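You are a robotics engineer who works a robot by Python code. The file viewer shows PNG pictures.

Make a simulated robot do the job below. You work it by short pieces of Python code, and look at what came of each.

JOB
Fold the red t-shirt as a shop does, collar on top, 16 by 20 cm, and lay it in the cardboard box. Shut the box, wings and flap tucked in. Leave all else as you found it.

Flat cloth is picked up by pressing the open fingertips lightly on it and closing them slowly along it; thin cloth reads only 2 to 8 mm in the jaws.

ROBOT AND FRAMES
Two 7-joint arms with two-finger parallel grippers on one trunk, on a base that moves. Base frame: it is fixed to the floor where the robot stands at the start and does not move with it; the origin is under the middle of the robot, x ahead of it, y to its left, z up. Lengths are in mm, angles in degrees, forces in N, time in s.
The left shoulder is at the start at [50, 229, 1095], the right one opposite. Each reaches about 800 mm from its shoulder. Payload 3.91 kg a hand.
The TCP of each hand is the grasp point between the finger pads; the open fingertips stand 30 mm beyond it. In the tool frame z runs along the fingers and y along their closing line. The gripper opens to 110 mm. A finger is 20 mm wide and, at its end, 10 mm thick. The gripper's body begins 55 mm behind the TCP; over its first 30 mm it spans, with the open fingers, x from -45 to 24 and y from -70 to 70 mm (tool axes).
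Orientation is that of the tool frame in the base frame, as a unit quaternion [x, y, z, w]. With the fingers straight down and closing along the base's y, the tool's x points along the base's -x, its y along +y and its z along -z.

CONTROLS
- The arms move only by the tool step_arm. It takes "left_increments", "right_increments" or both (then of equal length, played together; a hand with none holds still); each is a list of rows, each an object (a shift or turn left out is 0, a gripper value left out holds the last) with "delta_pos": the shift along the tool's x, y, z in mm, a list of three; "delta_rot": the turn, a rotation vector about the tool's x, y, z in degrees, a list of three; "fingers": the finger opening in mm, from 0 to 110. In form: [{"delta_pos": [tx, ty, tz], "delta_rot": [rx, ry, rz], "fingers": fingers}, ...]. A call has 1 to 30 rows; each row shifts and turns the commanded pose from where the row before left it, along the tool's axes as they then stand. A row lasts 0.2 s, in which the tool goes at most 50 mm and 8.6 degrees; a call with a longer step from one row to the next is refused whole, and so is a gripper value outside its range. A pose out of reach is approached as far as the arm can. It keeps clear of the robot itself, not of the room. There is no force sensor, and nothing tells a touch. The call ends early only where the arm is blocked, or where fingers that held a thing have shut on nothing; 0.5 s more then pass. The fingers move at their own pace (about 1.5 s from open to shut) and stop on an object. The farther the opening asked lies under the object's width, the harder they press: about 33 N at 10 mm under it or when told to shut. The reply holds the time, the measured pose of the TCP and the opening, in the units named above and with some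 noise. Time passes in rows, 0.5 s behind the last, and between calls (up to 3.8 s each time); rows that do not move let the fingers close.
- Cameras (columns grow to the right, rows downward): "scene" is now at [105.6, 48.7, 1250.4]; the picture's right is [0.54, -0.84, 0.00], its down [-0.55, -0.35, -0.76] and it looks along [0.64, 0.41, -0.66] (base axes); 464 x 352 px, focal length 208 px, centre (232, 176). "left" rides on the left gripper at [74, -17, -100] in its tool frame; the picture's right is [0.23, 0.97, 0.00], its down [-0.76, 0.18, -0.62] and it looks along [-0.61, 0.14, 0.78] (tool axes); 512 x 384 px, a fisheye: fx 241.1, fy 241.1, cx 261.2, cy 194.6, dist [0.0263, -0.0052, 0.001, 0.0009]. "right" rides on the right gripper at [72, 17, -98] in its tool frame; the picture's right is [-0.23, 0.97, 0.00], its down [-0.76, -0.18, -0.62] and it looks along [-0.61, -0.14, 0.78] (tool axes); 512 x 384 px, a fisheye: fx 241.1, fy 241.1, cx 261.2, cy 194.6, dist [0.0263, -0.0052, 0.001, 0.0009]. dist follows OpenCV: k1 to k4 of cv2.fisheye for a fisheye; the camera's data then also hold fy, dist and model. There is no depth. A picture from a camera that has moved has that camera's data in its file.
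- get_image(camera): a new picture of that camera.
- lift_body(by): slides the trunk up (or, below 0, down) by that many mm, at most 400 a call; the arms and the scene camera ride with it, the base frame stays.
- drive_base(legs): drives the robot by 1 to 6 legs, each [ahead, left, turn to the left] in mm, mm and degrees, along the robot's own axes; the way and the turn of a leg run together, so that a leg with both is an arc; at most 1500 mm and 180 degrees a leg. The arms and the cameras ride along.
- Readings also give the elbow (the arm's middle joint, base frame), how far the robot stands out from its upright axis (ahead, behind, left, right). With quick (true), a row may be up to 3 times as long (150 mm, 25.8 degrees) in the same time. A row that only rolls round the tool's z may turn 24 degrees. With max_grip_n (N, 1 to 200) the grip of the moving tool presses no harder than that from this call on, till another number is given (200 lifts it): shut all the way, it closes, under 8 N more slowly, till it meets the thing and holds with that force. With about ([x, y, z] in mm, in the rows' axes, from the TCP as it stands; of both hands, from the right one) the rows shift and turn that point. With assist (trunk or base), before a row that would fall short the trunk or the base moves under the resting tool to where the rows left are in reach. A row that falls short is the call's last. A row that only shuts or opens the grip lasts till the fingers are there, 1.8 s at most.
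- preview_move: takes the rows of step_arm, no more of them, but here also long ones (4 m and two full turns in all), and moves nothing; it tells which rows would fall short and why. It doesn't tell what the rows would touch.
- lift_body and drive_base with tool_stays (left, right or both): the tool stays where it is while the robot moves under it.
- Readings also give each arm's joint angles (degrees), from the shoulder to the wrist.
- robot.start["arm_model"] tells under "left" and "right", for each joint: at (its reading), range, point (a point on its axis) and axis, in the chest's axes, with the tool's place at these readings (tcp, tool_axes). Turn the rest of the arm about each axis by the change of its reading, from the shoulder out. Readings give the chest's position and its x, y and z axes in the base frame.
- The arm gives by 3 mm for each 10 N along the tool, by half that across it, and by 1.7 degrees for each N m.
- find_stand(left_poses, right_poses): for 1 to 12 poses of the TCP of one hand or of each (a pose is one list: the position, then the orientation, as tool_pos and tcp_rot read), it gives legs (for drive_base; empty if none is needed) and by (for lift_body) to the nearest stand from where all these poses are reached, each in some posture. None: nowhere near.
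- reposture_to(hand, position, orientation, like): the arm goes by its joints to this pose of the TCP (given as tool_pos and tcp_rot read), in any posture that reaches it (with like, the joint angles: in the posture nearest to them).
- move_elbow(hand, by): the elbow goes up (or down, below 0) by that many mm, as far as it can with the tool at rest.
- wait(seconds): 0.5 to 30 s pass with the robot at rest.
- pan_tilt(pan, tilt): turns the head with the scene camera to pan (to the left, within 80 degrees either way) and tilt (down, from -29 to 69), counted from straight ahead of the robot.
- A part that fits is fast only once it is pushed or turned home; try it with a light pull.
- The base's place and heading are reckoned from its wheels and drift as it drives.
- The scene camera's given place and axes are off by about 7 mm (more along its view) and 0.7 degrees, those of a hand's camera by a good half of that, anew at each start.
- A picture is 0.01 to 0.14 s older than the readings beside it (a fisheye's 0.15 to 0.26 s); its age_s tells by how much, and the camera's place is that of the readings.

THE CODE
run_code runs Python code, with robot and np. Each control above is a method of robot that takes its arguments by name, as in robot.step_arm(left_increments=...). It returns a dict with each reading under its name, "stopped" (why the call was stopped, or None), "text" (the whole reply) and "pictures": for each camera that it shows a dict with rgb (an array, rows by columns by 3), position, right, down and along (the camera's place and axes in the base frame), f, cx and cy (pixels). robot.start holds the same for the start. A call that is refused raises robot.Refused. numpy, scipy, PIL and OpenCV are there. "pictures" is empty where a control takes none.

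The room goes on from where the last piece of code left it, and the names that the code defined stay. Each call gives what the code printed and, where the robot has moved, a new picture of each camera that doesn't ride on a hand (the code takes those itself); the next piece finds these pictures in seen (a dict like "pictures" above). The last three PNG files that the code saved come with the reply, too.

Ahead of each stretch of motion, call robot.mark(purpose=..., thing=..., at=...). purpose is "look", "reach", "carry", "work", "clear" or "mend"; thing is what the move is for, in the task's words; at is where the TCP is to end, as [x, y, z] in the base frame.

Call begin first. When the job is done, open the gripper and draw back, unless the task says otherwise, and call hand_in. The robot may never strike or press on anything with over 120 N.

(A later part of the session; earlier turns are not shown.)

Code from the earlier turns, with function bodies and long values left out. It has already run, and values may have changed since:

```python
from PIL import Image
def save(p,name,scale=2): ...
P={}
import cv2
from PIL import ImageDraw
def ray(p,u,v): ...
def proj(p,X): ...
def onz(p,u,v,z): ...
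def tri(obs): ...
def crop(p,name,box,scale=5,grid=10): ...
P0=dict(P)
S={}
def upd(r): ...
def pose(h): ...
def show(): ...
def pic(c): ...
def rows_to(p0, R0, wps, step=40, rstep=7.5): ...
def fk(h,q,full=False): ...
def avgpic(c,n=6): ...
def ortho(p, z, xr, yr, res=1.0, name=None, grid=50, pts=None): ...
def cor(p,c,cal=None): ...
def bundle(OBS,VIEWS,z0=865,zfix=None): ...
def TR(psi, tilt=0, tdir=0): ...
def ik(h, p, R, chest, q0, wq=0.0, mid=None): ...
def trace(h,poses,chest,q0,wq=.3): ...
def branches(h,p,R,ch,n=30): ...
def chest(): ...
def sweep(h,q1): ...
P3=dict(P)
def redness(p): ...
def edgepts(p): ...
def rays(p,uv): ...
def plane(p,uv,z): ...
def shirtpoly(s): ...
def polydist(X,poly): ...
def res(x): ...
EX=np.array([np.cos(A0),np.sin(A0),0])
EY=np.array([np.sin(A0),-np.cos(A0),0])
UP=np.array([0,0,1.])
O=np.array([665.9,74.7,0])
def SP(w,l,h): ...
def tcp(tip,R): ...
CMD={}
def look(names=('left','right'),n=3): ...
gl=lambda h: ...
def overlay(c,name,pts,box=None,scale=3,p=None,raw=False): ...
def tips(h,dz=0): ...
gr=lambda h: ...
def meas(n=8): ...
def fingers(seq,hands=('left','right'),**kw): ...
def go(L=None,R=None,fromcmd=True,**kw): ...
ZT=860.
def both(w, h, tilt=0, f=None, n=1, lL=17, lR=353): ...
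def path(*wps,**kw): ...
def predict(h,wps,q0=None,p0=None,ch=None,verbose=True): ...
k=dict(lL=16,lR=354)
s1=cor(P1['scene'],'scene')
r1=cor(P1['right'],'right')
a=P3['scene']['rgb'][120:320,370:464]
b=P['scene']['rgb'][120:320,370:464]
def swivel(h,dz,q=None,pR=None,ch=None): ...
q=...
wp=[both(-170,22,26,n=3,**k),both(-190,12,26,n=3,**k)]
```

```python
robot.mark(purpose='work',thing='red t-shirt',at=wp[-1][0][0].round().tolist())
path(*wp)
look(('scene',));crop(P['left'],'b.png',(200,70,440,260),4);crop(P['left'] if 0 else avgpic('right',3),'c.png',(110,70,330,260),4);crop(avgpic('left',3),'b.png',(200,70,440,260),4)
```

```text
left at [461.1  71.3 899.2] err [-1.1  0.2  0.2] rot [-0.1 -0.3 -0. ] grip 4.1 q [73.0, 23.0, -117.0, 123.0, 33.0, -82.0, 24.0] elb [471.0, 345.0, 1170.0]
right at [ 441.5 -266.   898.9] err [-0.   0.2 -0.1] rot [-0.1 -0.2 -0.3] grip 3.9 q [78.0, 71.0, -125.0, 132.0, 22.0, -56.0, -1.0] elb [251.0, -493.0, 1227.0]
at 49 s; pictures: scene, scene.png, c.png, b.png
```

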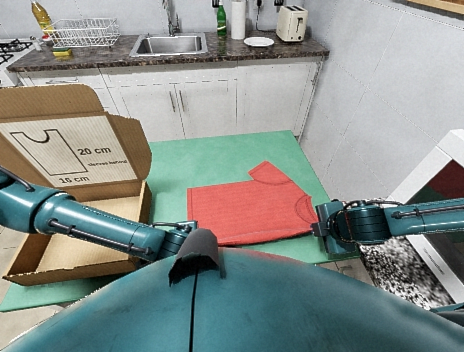

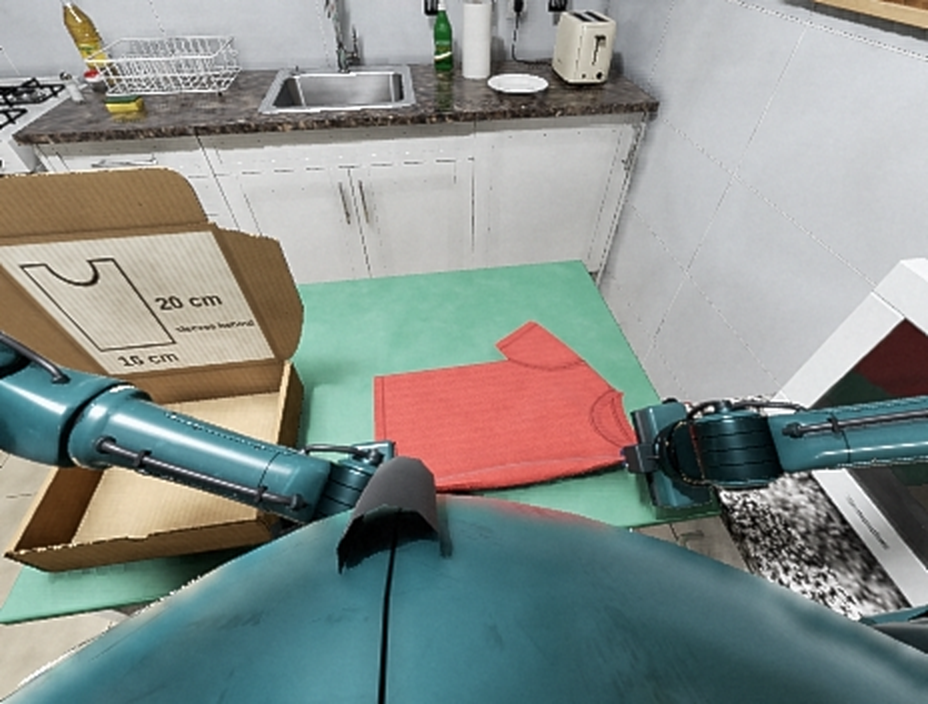

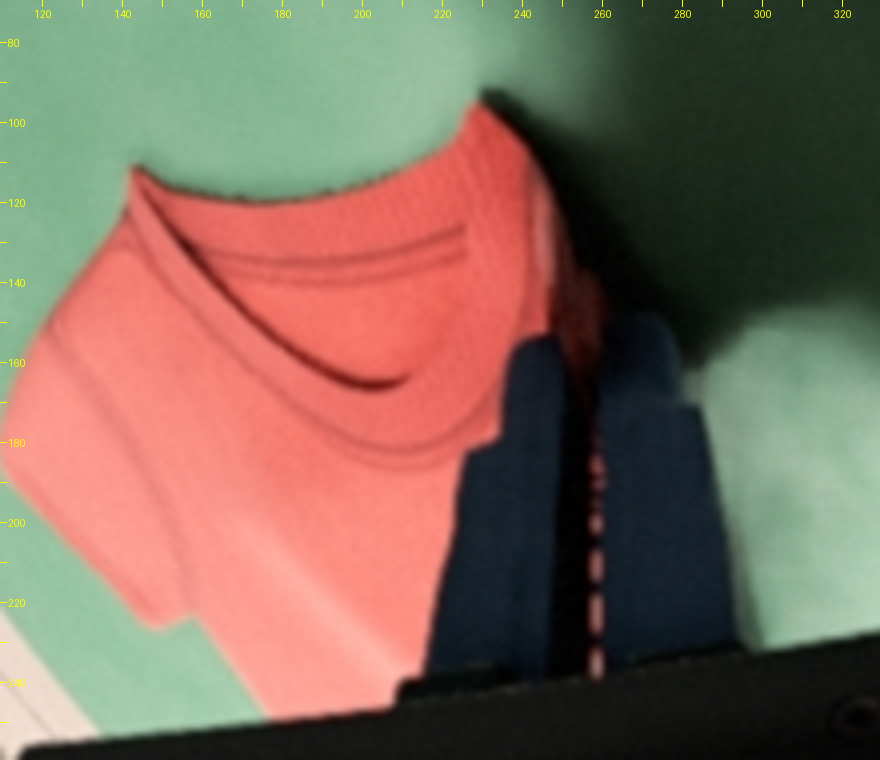

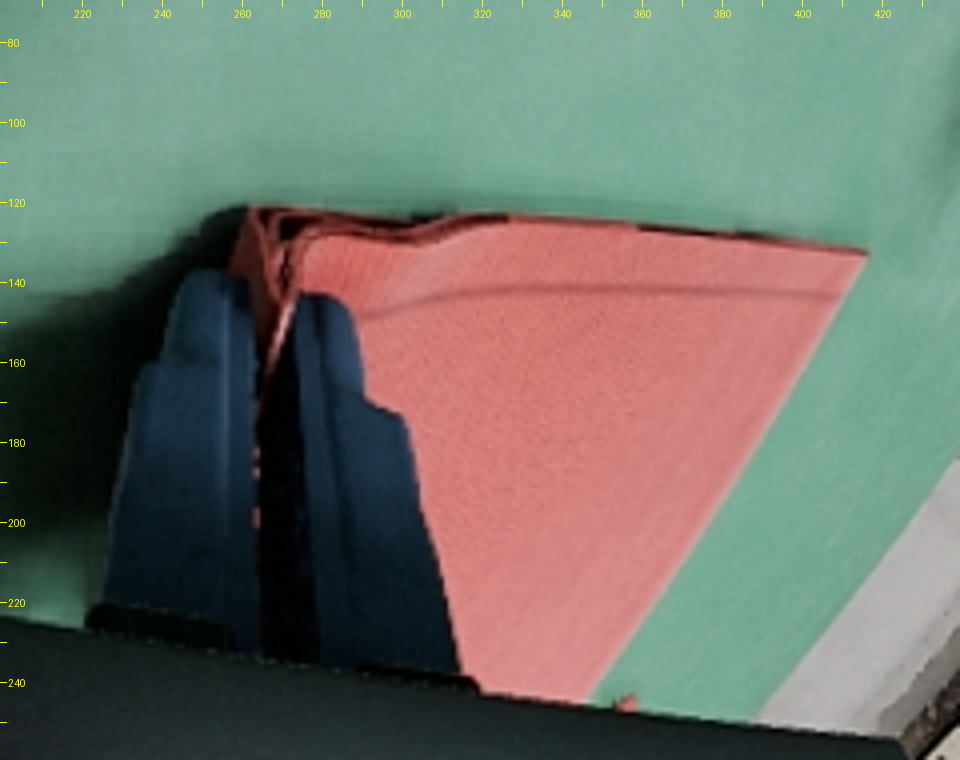

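```python
wp=[both(-192,14,26,f=18,n=2,**k),both(-197,18,26,f=28,n=2,**k),both(-212,42,24,f=32,n=3,**k),both(-190,85,14,f=45,n=3,**k),both(-130,110,0,f=52,n=3,**k)]
predict('right',[w[1] for w in wp])
robot.mark(purpose='clear',thing='red t-shirt',at=wp[-1][0][0].round().tolist())
path(*wp)
look(('scene','left','right'))
```

```text
r [ 440. -266.  901.] [  78.   72. -125.  133.   22.  -56.   -2.] err 0.0 marg 11 elb [ 248. -494. 1228.]
r [ 435. -266.  905.] [  78.   73. -125.  134.   22.  -57.   -2.] err 0.0 marg 10 elb [ 243. -495. 1229.]
r [ 421. -265.  929.] [  82.   77. -125.  139.   28.  -60.   -7.] err 0.0 marg 5 elb [ 225. -501. 1239.]
r [ 447. -267.  974.] [  94.   74. -119.  135.   59.  -66.  -22.] err 0.0 marg 9 elb [ 242. -498. 1259.]
r [ 515. -271. 1000.] [  98.   61. -114.  113.   87.  -73.  -39.] err 0.0 marg 31 elb [ 308. -470. 1278.]
left at [ 534.8   66.7 1000.9] err [-0.4  0.   0.9] rot [ 0.1  0.1 -0.1] grip 51.9 q [85.0, 26.0, -98.0, 105.0, 84.0, -82.0, -10.0] elb [480.0, 358.0, 1236.0]
right at [ 514.5 -270.8 1000.3] err [-0.  -0.1  0.3] rot [-0.  -0.2  0.2] grip 51.8 q [96.0, 61.0, -112.0, 113.0, 86.0, -74.0, -39.0] elb [306.0, -471.0, 1273.0]
at 52 s; pictures: scene, scene.png, left.png, right.png
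```

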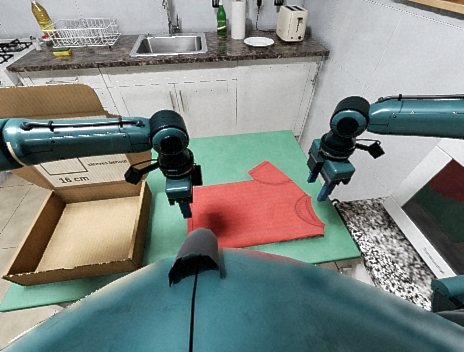

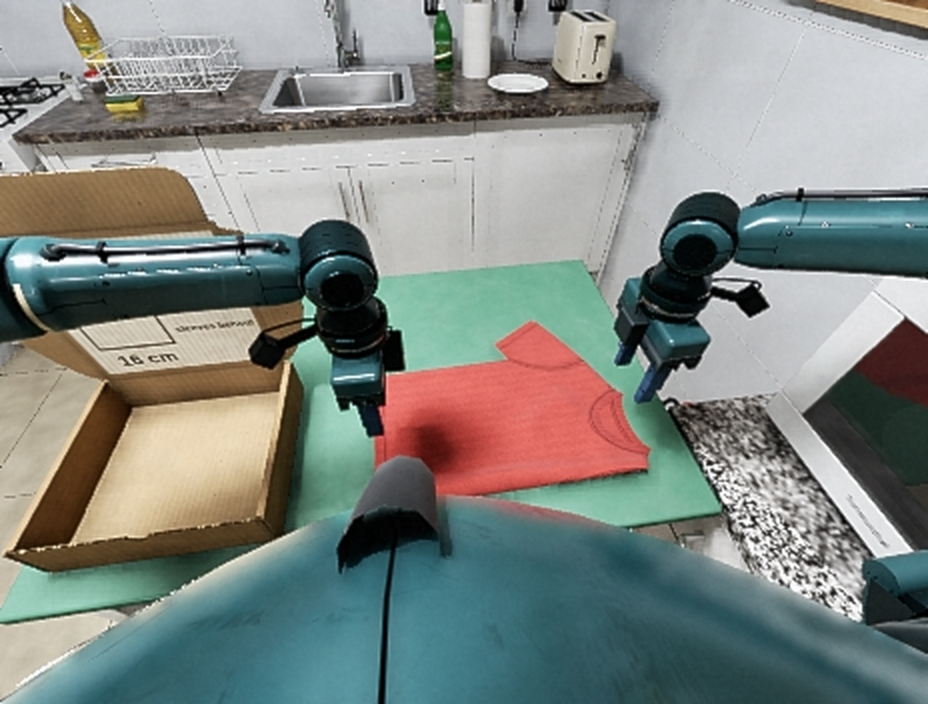

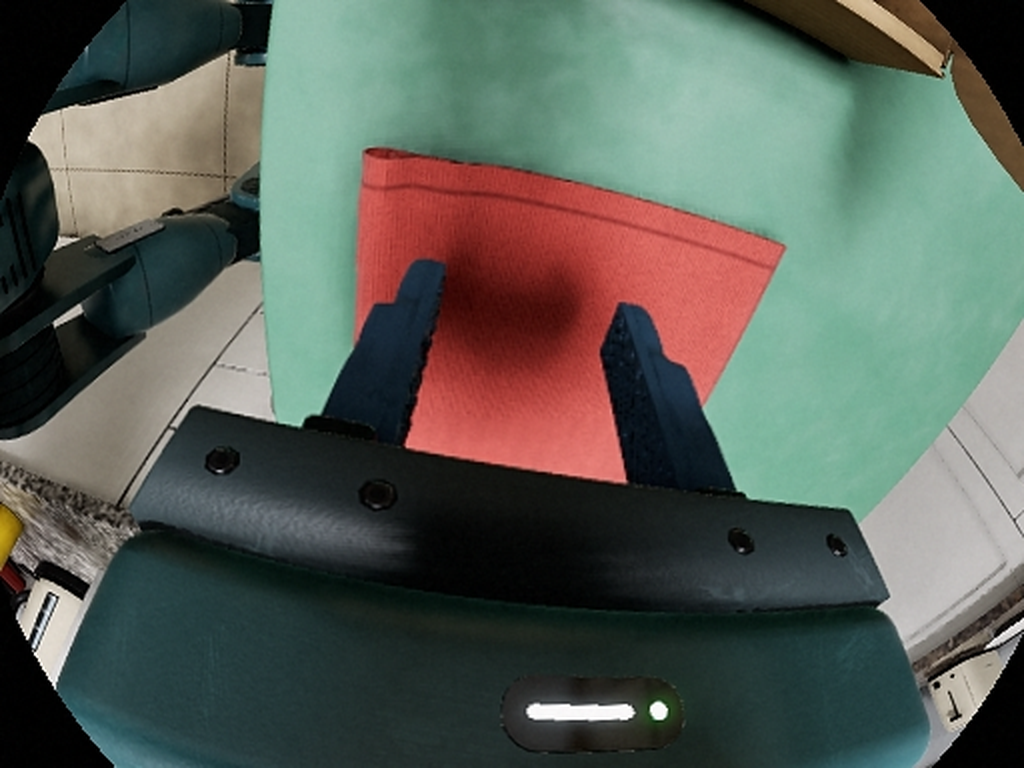

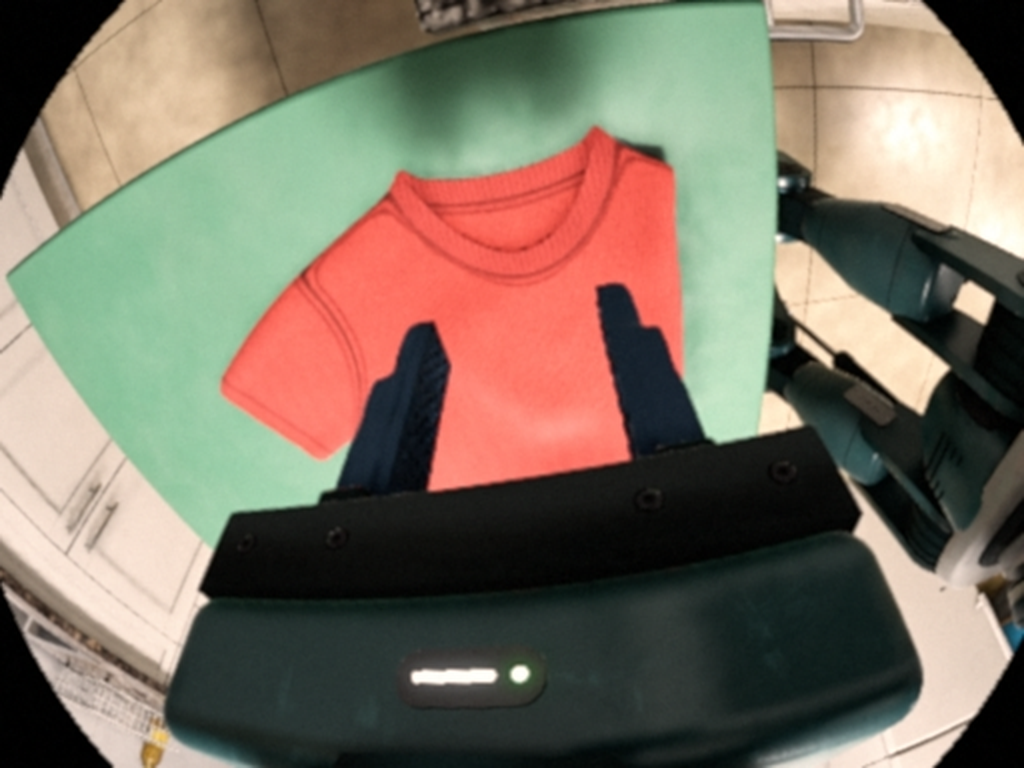

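```python
def WL(X): X=np.asarray(X)-O; return np.stack([X@EX,X@EY],-1)
def sortho(c,z,wr,lr,res=.6,name=None,p=None,grid=20):
    p=cor(p or P[c],c);ws=np.arange(wr[1],wr[0],-res);ls=np.arange(lr[0],lr[1],res)
    W,Lm=np.meshgrid(ws,ls,indexing='ij');X=O+W[...,None]*EX+Lm[...,None]*EY+UP*z
    uv=np.nan_to_num(proj(p,X),nan=-10).astype(np.float32);im=Image.fromarray(cv2.remap(p['rgb'],uv[...,0],uv[...,1],cv2.INTER_CUBIC));d=ImageDraw.Draw(im,'RGBA')
    for w in range(int(np.ceil(wr[0]/grid))*grid,wr[1],grid):
        y=(wr[1]-w)/res;d.line([(0,y),(im.width,y)],fill=(0,0,255,45));d.text((2,y-10),str(w),fill='yellow')
    for l in range(int(np.ceil(lr[0]/grid))*grid,lr[1],grid):
        x=(l-lr[0])/res;d.line([(x,0),(x,im.height)],fill=(0,0,255,45));d.text((x+2,2),str(l),fill='yellow')
    if name: im.save(name)
    return im
for c in('left','right','scene'): sortho(c,ZT+4,(-260,140),(-40,440),.5,c+'.png')
```

```text
at 52 s; pictures: left.png, right.png, scene.png
```

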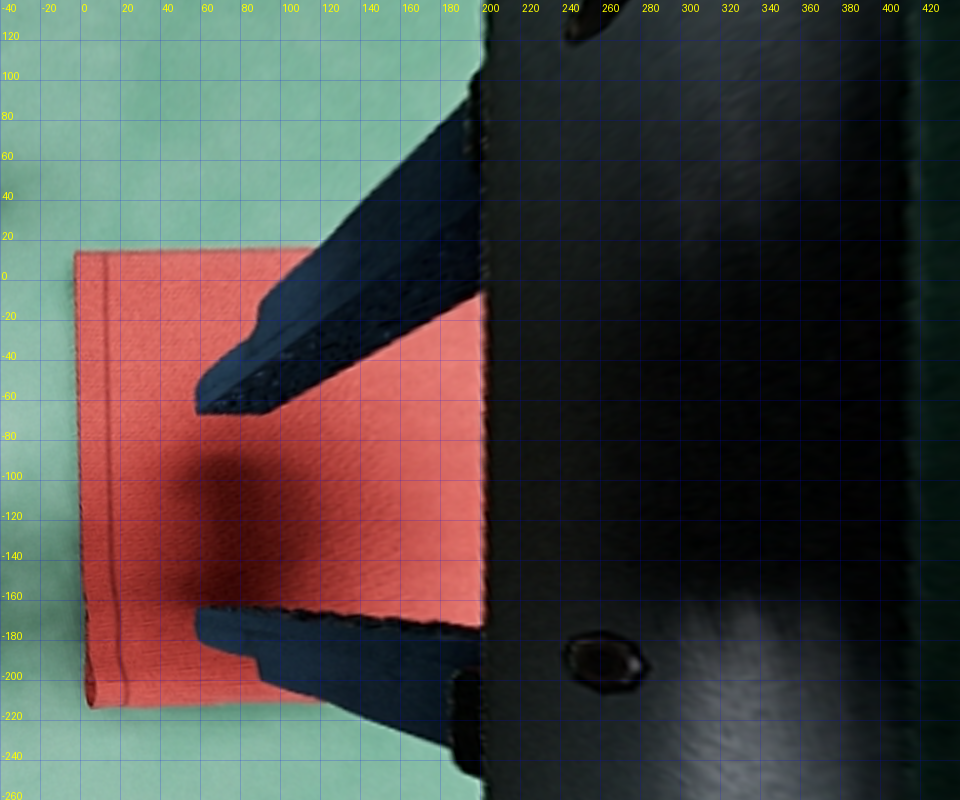

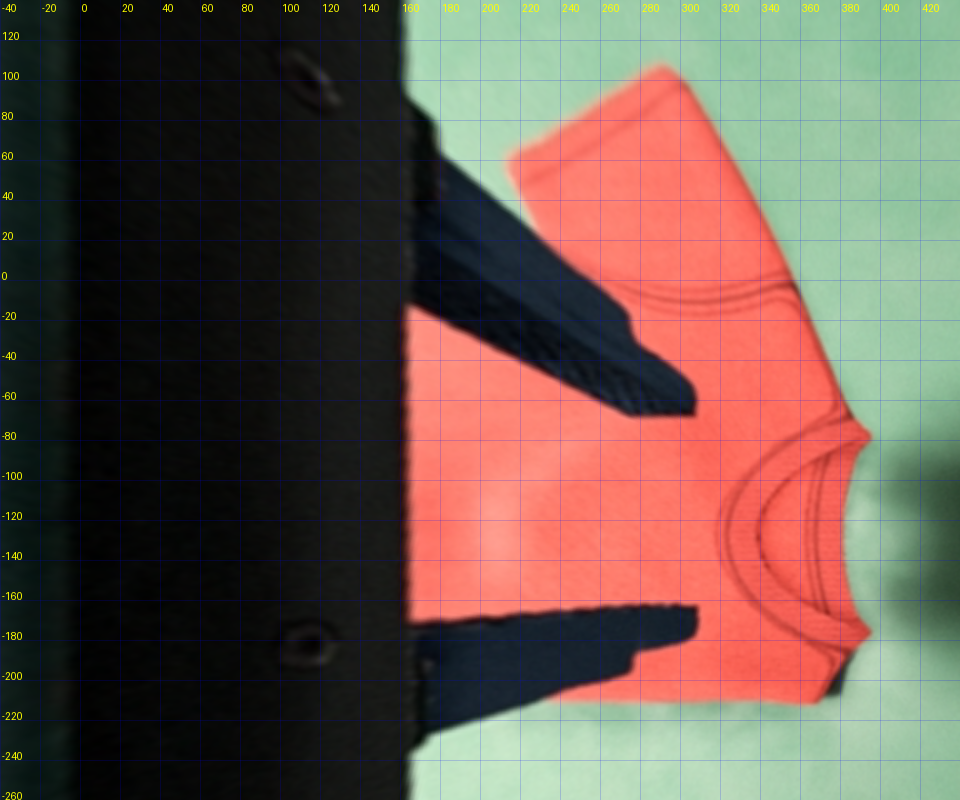

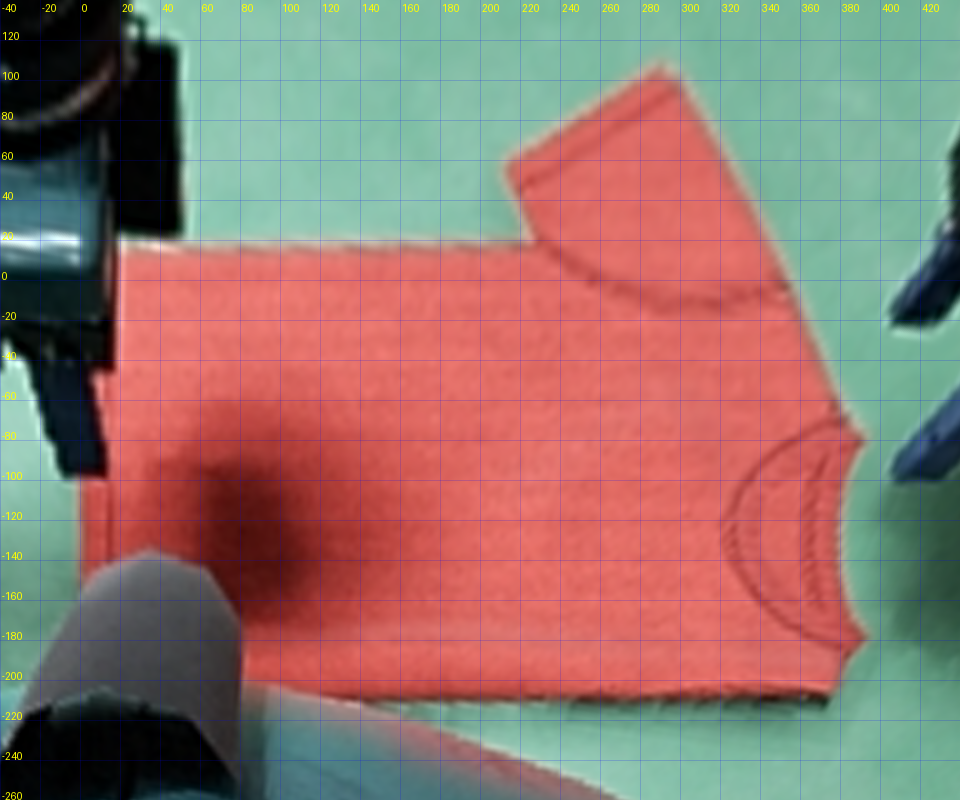

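```python
def both2(w,h,tilt=0,f=None,n=1,dl=0):
    a=TR(86.5,tilt,176.5);b=TR(266.5,tilt,176.5)
    return (tcp(SP(w-1,15-dl,h),a),a,f,n),(tcp(SP(w+1,350+dl,h),b),b,f,n)
wp=[both2(-60,55,n=3),both2(-46,20,n=2),both2(-46,7,n=2),both2(-46,-1,n=2)]
predict('right',[w[1] for w in wp]);predict('left',[w[0] for w in wp])
robot.mark(purpose='reach',thing='red t-shirt',at=wp[-1][0][0].round().tolist())
path(*wp)
look()
```

```text
r [ 586. -271.  945.] [  89.   49. -112.   92.   88.  -68.  -46.] err 0.0 marg 35 elb [ 360. -434. 1250.]
r [ 600. -272.  910.] [  85.   45. -112.   85.   88.  -64.  -49.] err 0.0 marg 35 elb [ 374. -420. 1233.]
r [ 600. -272.  897.] [  83.   45. -112.   84.   88.  -62.  -49.] err 0.0 marg 35 elb [ 376. -417. 1226.]
r [ 600. -272.  889.] [  82.   44. -113.   83.   87.  -62.  -49.] err 0.0 marg 34 elb [ 377. -415. 1222.]
l [604.  63. 945.] [ 80.  20. -99.  85.  82. -76. -24.] err 0.0 marg 39 elb [ 484.  329. 1208.]
l [618.  63. 910.] [  77.   18. -101.   78.   81.  -73.  -28.] err 0.0 marg 41 elb [ 483.  316. 1190.]
l [618.  63. 897.] [  76.   17. -101.   76.   80.  -72.  -28.] err 0.0 marg 40 elb [ 482.  313. 1183.]
l [618.  63. 889.] [  75.   17. -102.   75.   79.  -71.  -28.] err 0.0 marg 40 elb [ 481.  311. 1179.]
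left at [617.6  62.8 892.6] err [-0.5  0.2  3.6] rot [ 0.1 -0.1  0. ] grip 51.9 q [75.0, 17.0, -101.0, 75.0, 79.0, -72.0, -28.0] elb [482.0, 311.0, 1180.0]
right at [ 600.  -272.1  892.2] err [ 0.4 -0.2  3.2] rot [-0.1 -0.2  0. ] grip 51.8 q [82.0, 44.0, -113.0, 83.0, 87.0, -62.0, -49.0] elb [377.0, -415.0, 1224.0]
at 54 s; pictures: scene, left.png, right.png
```

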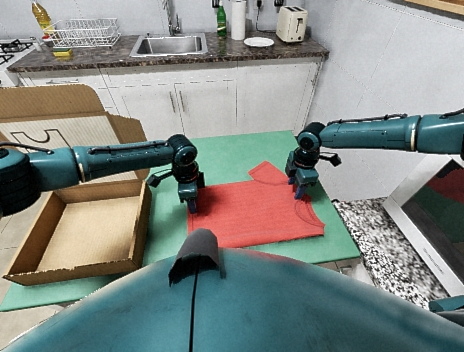

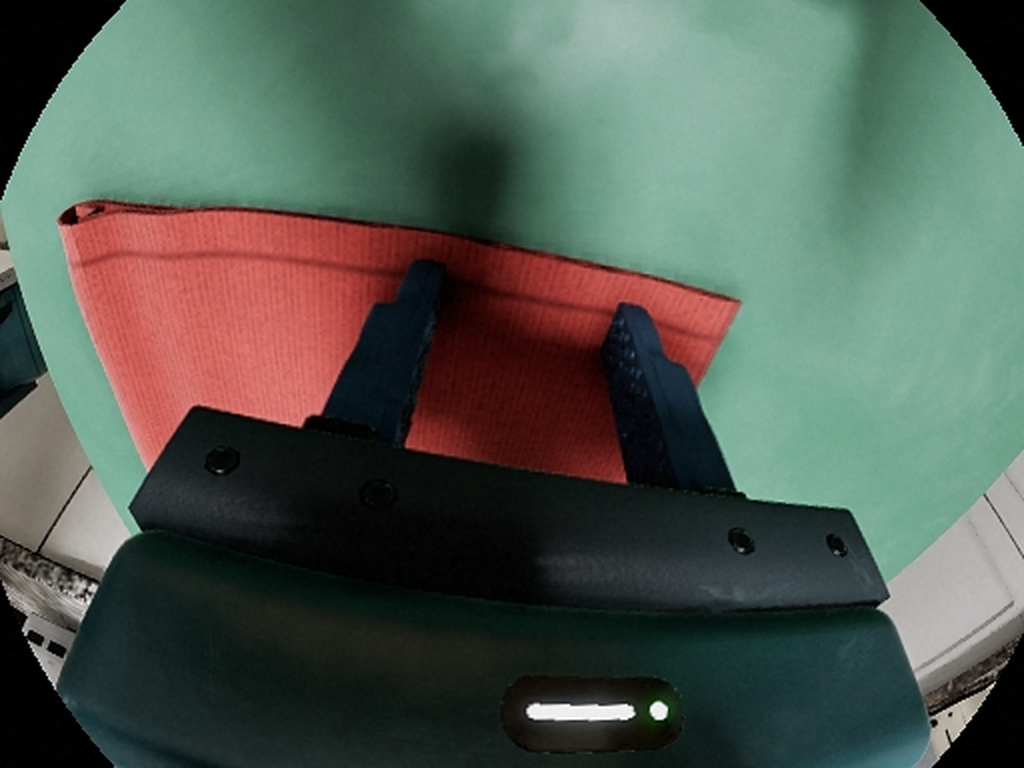

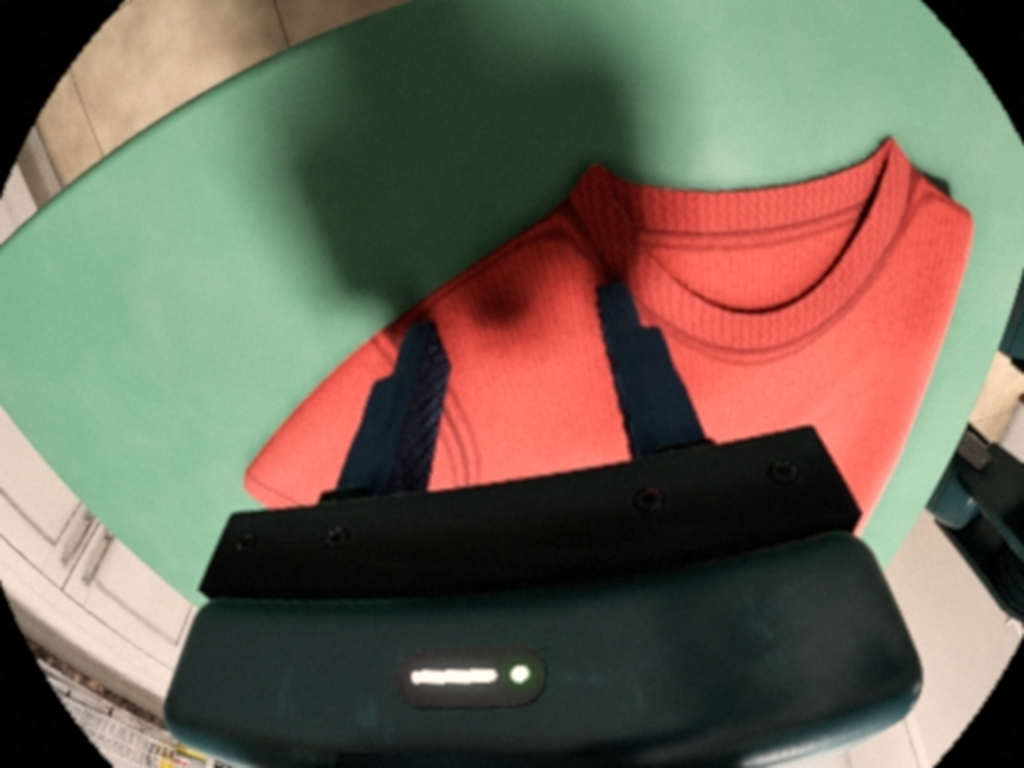

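```python
wp=[both2(-46-2*i,-1,f=52-4*i,n=1) for i in range(1,11)]+[both2(-68,-1,f=6),both2(-70,-1,f=0)]
robot.mark(purpose='work',thing='red t-shirt',at=wp[-1][0][0].round().tolist())
path(*wp)
look()
```

```text
left at [594.7  63.1 892.7] err [ 0.6 -1.   3.7] rot [-0.1 -0.1 -0.2] grip 4.2 q [75.0, 19.0, -102.0, 82.0, 78.0, -72.0, -24.0] elb [479.0, 323.0, 1180.0]
right at [ 577.2 -270.3  892.3] err [1.5 0.1 3.3] rot [-0.  -0.6  0. ] grip 4.2 q [83.0, 48.0, -113.0, 90.0, 84.0, -61.0, -45.0] elb [364.0, -428.0, 1226.0]
at 57 s; pictures: scene, left.png, right.png
```

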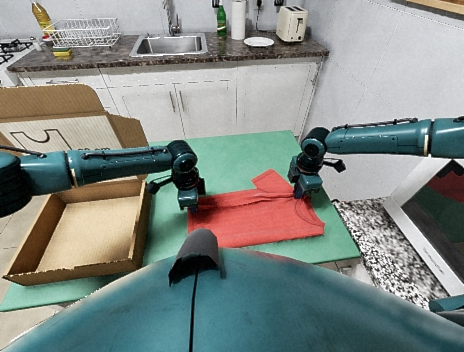

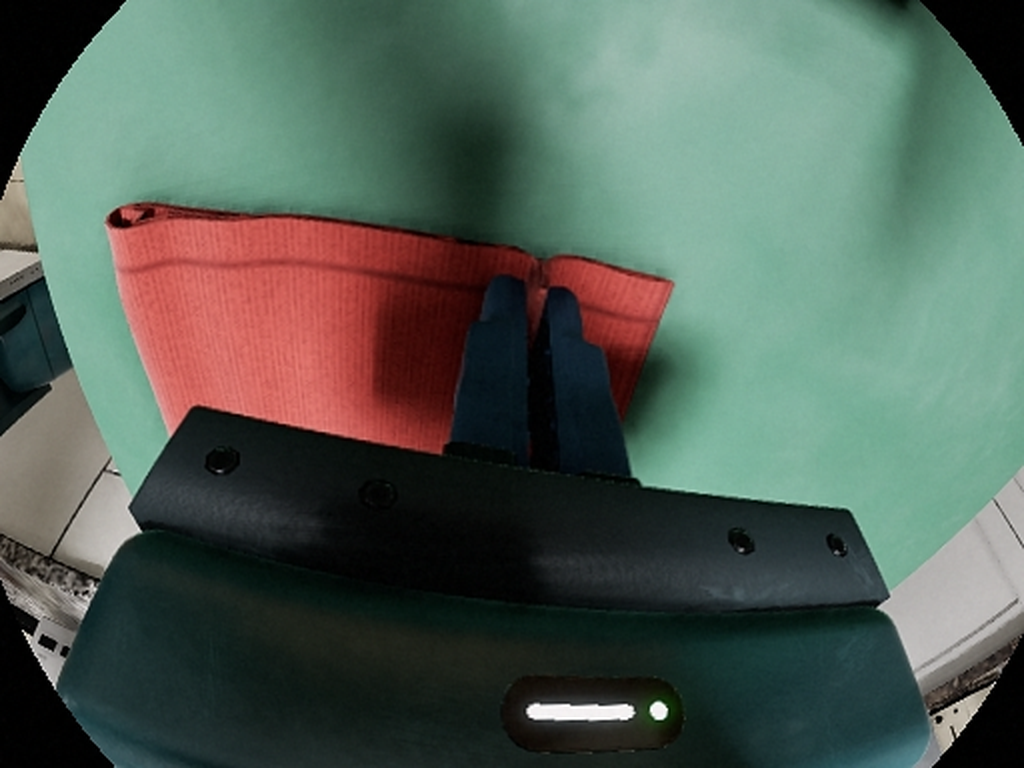

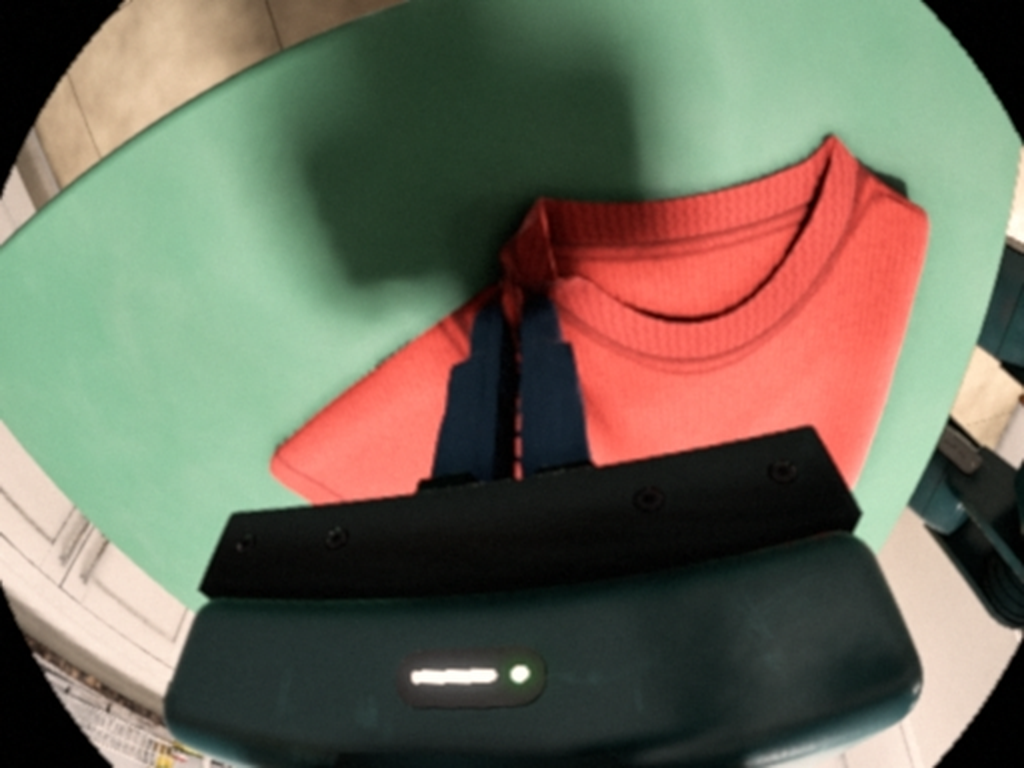

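```python
wp=[both2(-74,15,n=2,dl=1),both2(-96,52,n=3,dl=1),both2(-130,92,-3,n=3,dl=1),both2(-175,128,-6,n=3,dl=1),both2(-210,146,-8,n=3,dl=1)]
predict('right',[w[1] for w in wp])
robot.mark(purpose='work',thing='red t-shirt',at=wp[-1][0][0].round().tolist())
path(*wp)
look(('scene','left','right'))
```

```text
r [ 572. -271.  905.] [  84.   49. -113.   92.   85.  -63.  -45.] err 0.0 marg 34 elb [ 359. -433. 1233.]
r [ 550. -270.  942.] [  89.   54. -113.  101.   85.  -67.  -42.] err 0.0 marg 34 elb [ 340. -450. 1251.]
r [ 517. -268.  982.] [  94.   59. -112.  109.   88.  -74.  -40.] err 0.0 marg 35 elb [ 319. -464. 1267.]
r [ 474. -265. 1018.] [  98.   64. -111.  118.   92.  -80.  -37.] err 0.0 marg 26 elb [ 292. -478. 1277.]
r [ 440. -263. 1036.] [ 101.   68. -110.  125.   94.  -84.  -35.] err 0.0 marg 19 elb [ 271. -487. 1280.]
left at [ 457.6   73.3 1035.4] err [-1.  -0.1 -0.3] rot [0.1 0.1 0. ] grip 4.2 q [87.0, 28.0, -94.0, 117.0, 93.0, -86.0, -2.0] elb [476.0, 371.0, 1246.0]
right at [ 439.5 -263.5 1034.9] err [-0.5 -0.4 -0.8] rot [-0.1 -0.2 -0.1] grip 4.2 q [102.0, 68.0, -111.0, 125.0, 94.0, -84.0, -35.0] elb [271.0, -487.0, 1281.0]
at 61 s; pictures: scene, scene.png, left.png, right.png
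```

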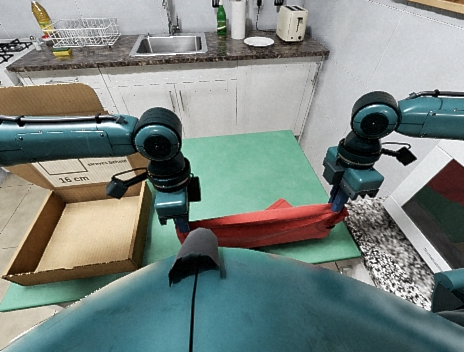

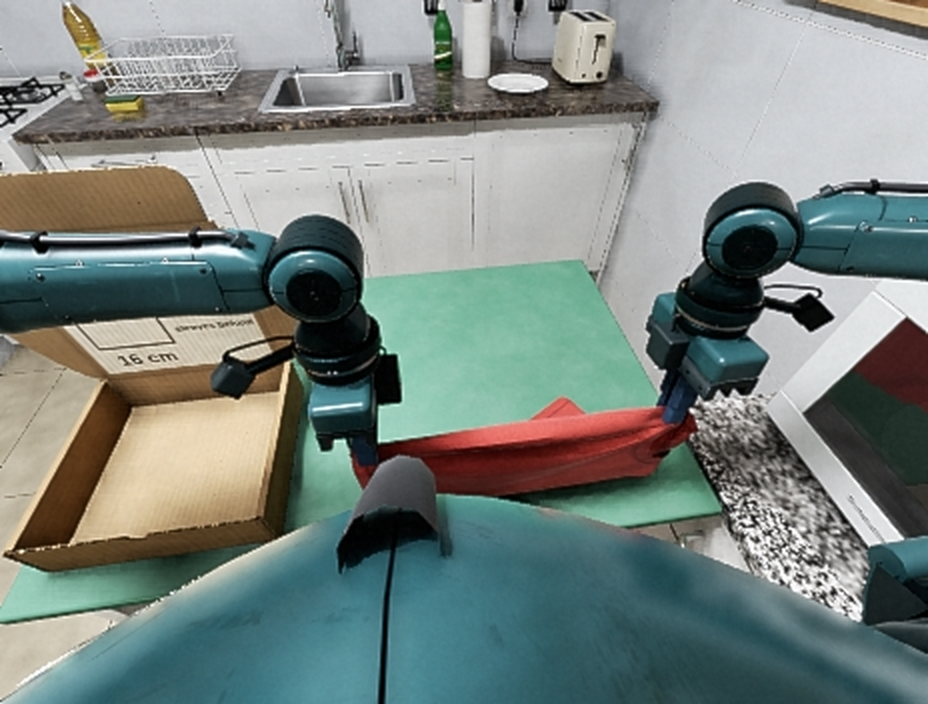

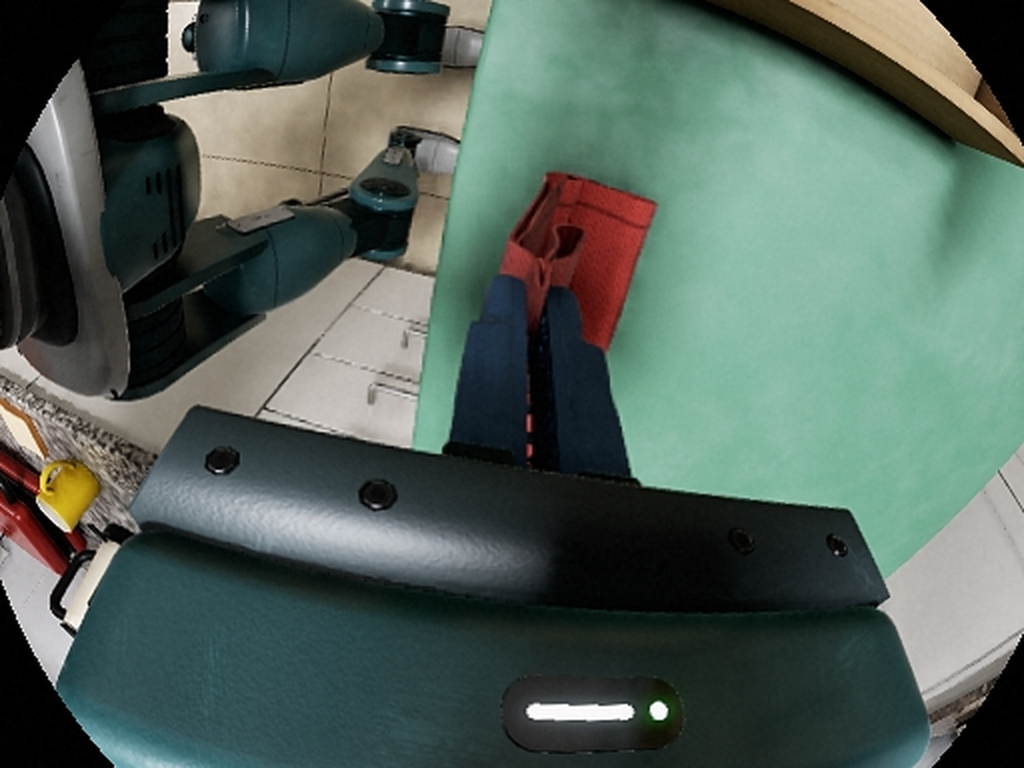

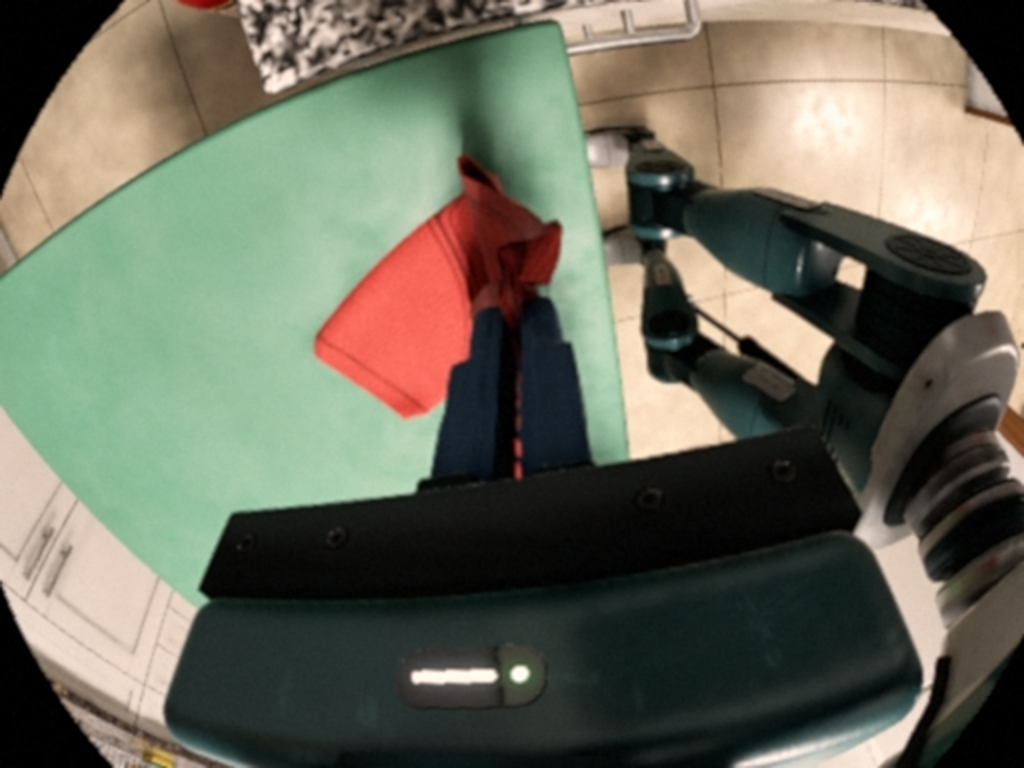

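```python
wp=[both2(-210,128,-9,n=2,dl=1),both2(-160,82,-14,n=5,dl=1),both2(-108,36,-19,n=5,dl=1),both2(-82,19,-21,n=3,dl=1),both2(-69,13,-22,n=2,dl=1)]
predict('right',[w[1] for w in wp]);predict('left',[w[0] for w in wp])
robot.mark(purpose='work',thing='red t-shirt',at=wp[-1][0][0].round().tolist())
path(*wp,preview=True)
a=wp[-1][0];print('cam',a[0]+a[1].apply([74,-17,-100]),'wrist',a[0]+a[1].apply([0,0,-190]))
```

```text
r [ 441. -263. 1018.] [ 100.   67. -113.  124.   93.  -82.  -35.] err 0.0 marg 20 elb [ 278. -485. 1276.]
r [ 493. -266.  971.] [  93.   56. -114.  105.   97.  -79.  -43.] err 0.0 marg 33 elb [ 330. -457. 1263.]
r [ 547. -270.  924.] [  86.   44. -113.   83.  102.  -79.  -54.] err 0.0 marg 34 elb [ 379. -415. 1236.]
r [ 574. -271.  907.] [  83.   38. -112.   71.  105.  -81.  -61.] err 0.0 marg 34 elb [ 400. -390. 1221.]
r [ 588. -272.  901.] [  81.   34. -112.   64.  106.  -82.  -64.] err 0.0 marg 33 elb [ 409. -375. 1213.]
l [ 459.   73. 1018.] [ 85.  28. -96. 115.  92. -85.  -3.] err 0.0 marg 29 elb [ 475.  370. 1236.]
l [512.  70. 971.] [ 81.  25. -97.  98.  93. -84. -17.] err 0.0 marg 31 elb [ 478.  352. 1211.]
l [566.  67. 924.] [ 76.  17. -98.  75.  96. -85. -33.] err 0.0 marg 30 elb [ 483.  314. 1185.]
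l [593.  65. 907.] [ 74.  12. -98.  62.  98. -86. -41.] err 0.0 marg 29 elb [ 484.  287. 1174.]
l [606.  64. 901.] [ 73.   9. -98.  55.  98. -88. -45.] err 0.0 marg 27 elb [ 484.  270. 1170.]
17 rows: every row is in reach
cam [632.56877446 136.85074631 999.90221318] wrist [ 677.43561741   59.9682898  1076.980448  ]
at 61 s; pictures: scene
```

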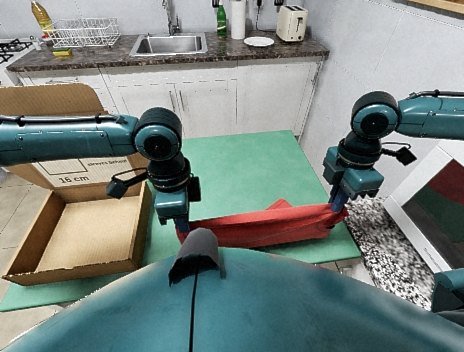

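```python
def both3(w,h,tl=0,tr=0,f=None,n=1,dl=1):
    return both2(w,h,tl,f,n,dl)[0],both2(w,h,tr,f,n,dl)[1]
wp=[both3(-210,128,-9,-9,n=2),both3(-160,82,-13,-14,n=5),both3(-108,36,-16,-19,n=5),both3(-82,19,-16,-21,n=3),both3(-69,12,-16,-22,n=2)]
path(*wp)
look(('scene',));crop(avgpic('right',3),'c.png',(190,50,470,260),4);crop(avgpic('left',3),'b.png',(40,70,330,260),4)
```

```text
left at [602.5  64.9 900.9] err [-0.9  0.4  0.1] rot [0.1 0.  0.1] grip 4.2 q [74.0, 13.0, -98.0, 64.0, 93.0, -83.0, -39.0] elb [483.0, 291.0, 1174.0]
right at [ 587.6 -273.2  899.5] err [-0.2 -1.  -0.3] rot [-0.3  0.1 -0.2] grip 4.2 q [80.0, 34.0, -111.0, 63.0, 105.0, -83.0, -64.0] elb [409.0, -375.0, 1210.0]
at 65 s; pictures: scene, scene.png, c.png, b.png
```

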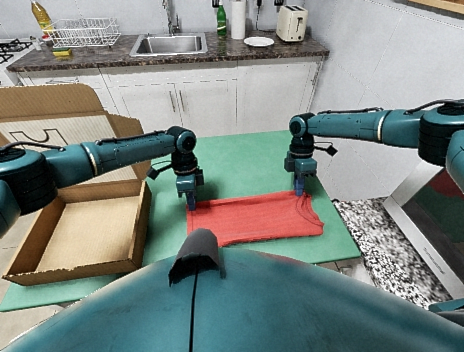

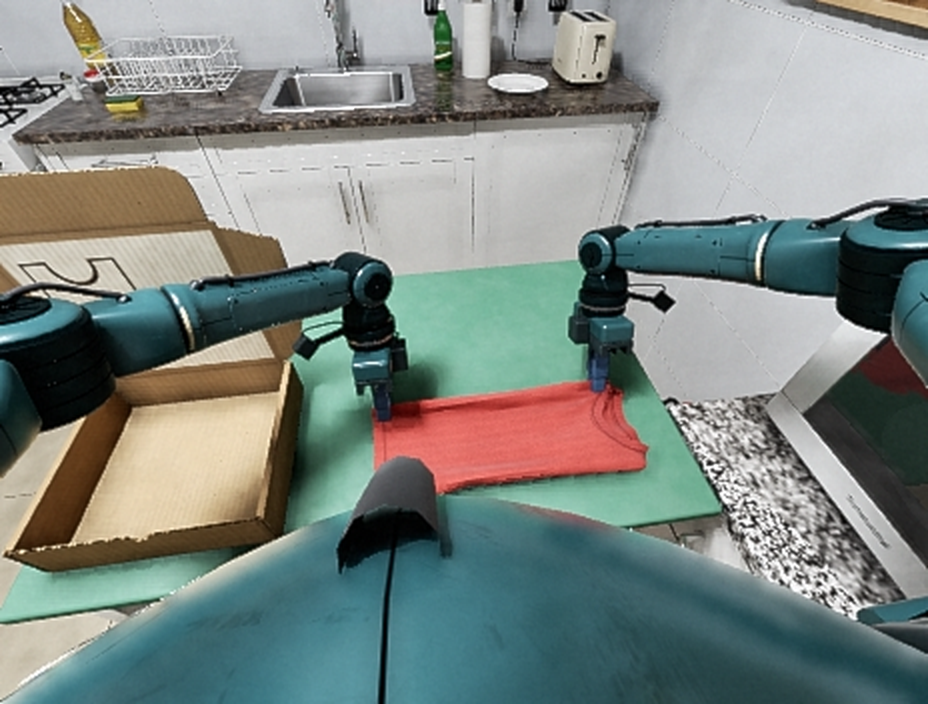

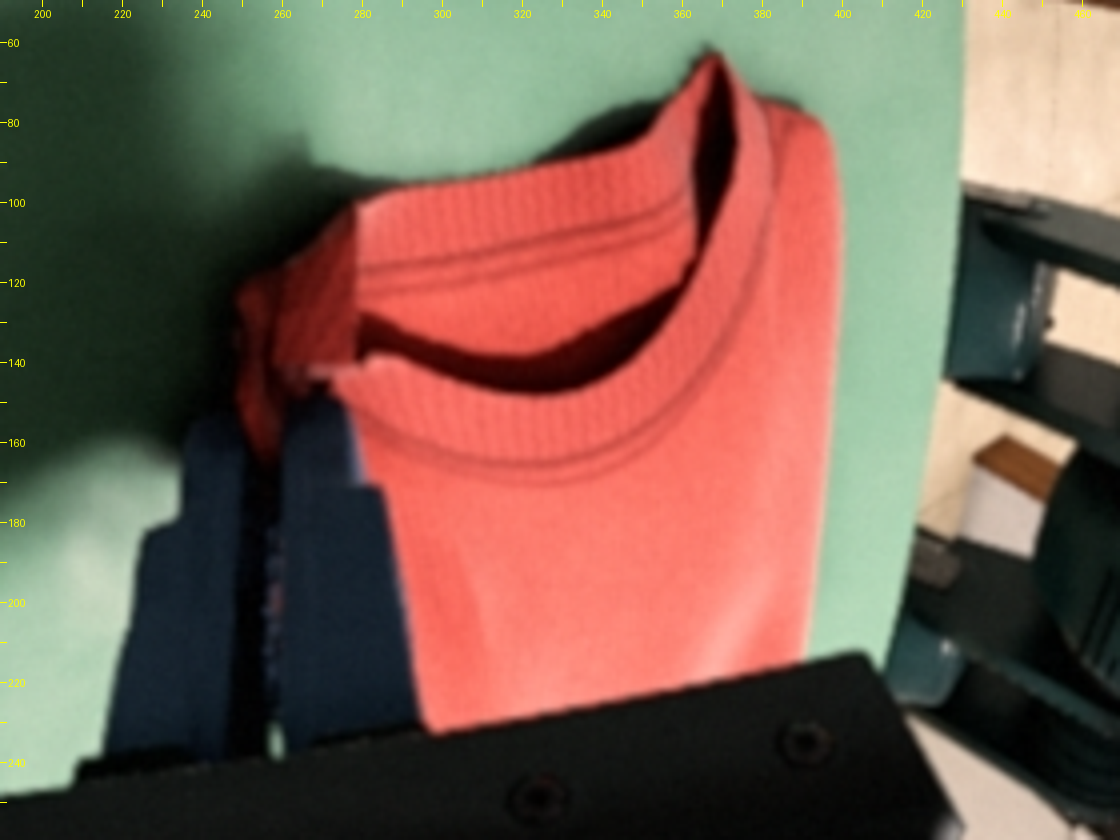

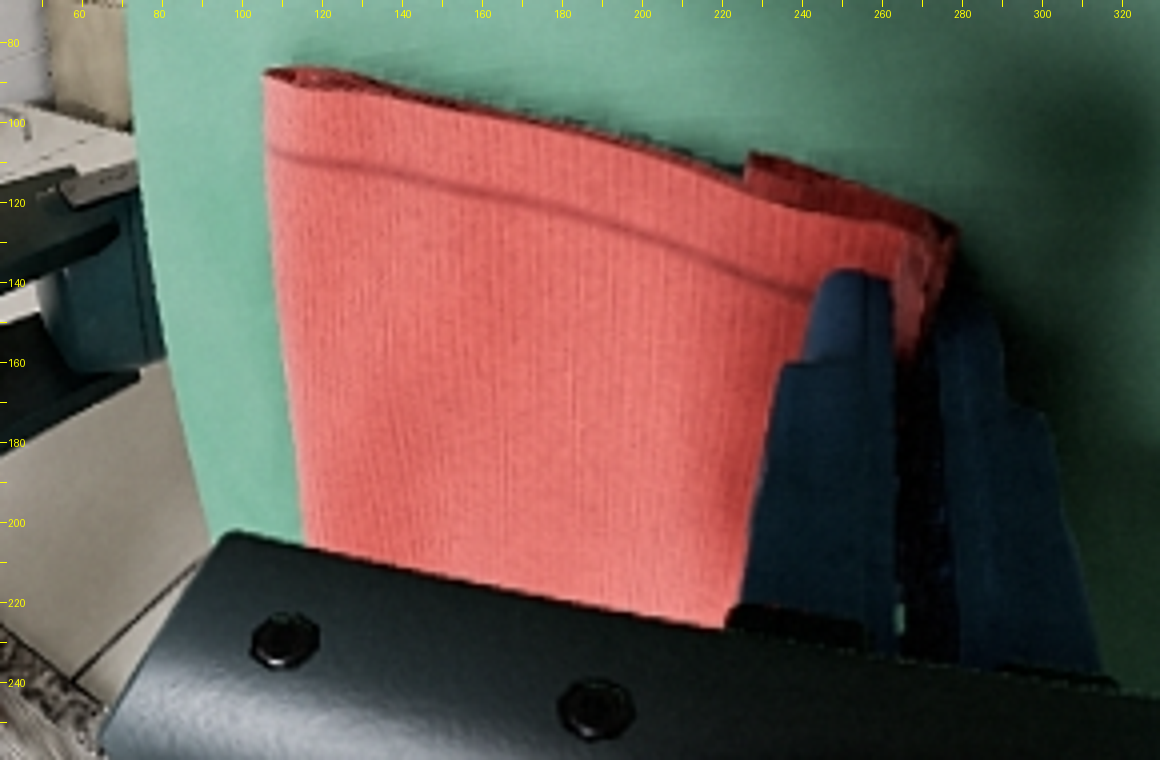

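```python
for c in('left','right','scene'): sortho(c,ZT+9,(-260,20),(-40,440),.5,c+'.png')
```

```text
at 65 s; pictures: left.png, right.png, scene.png
```

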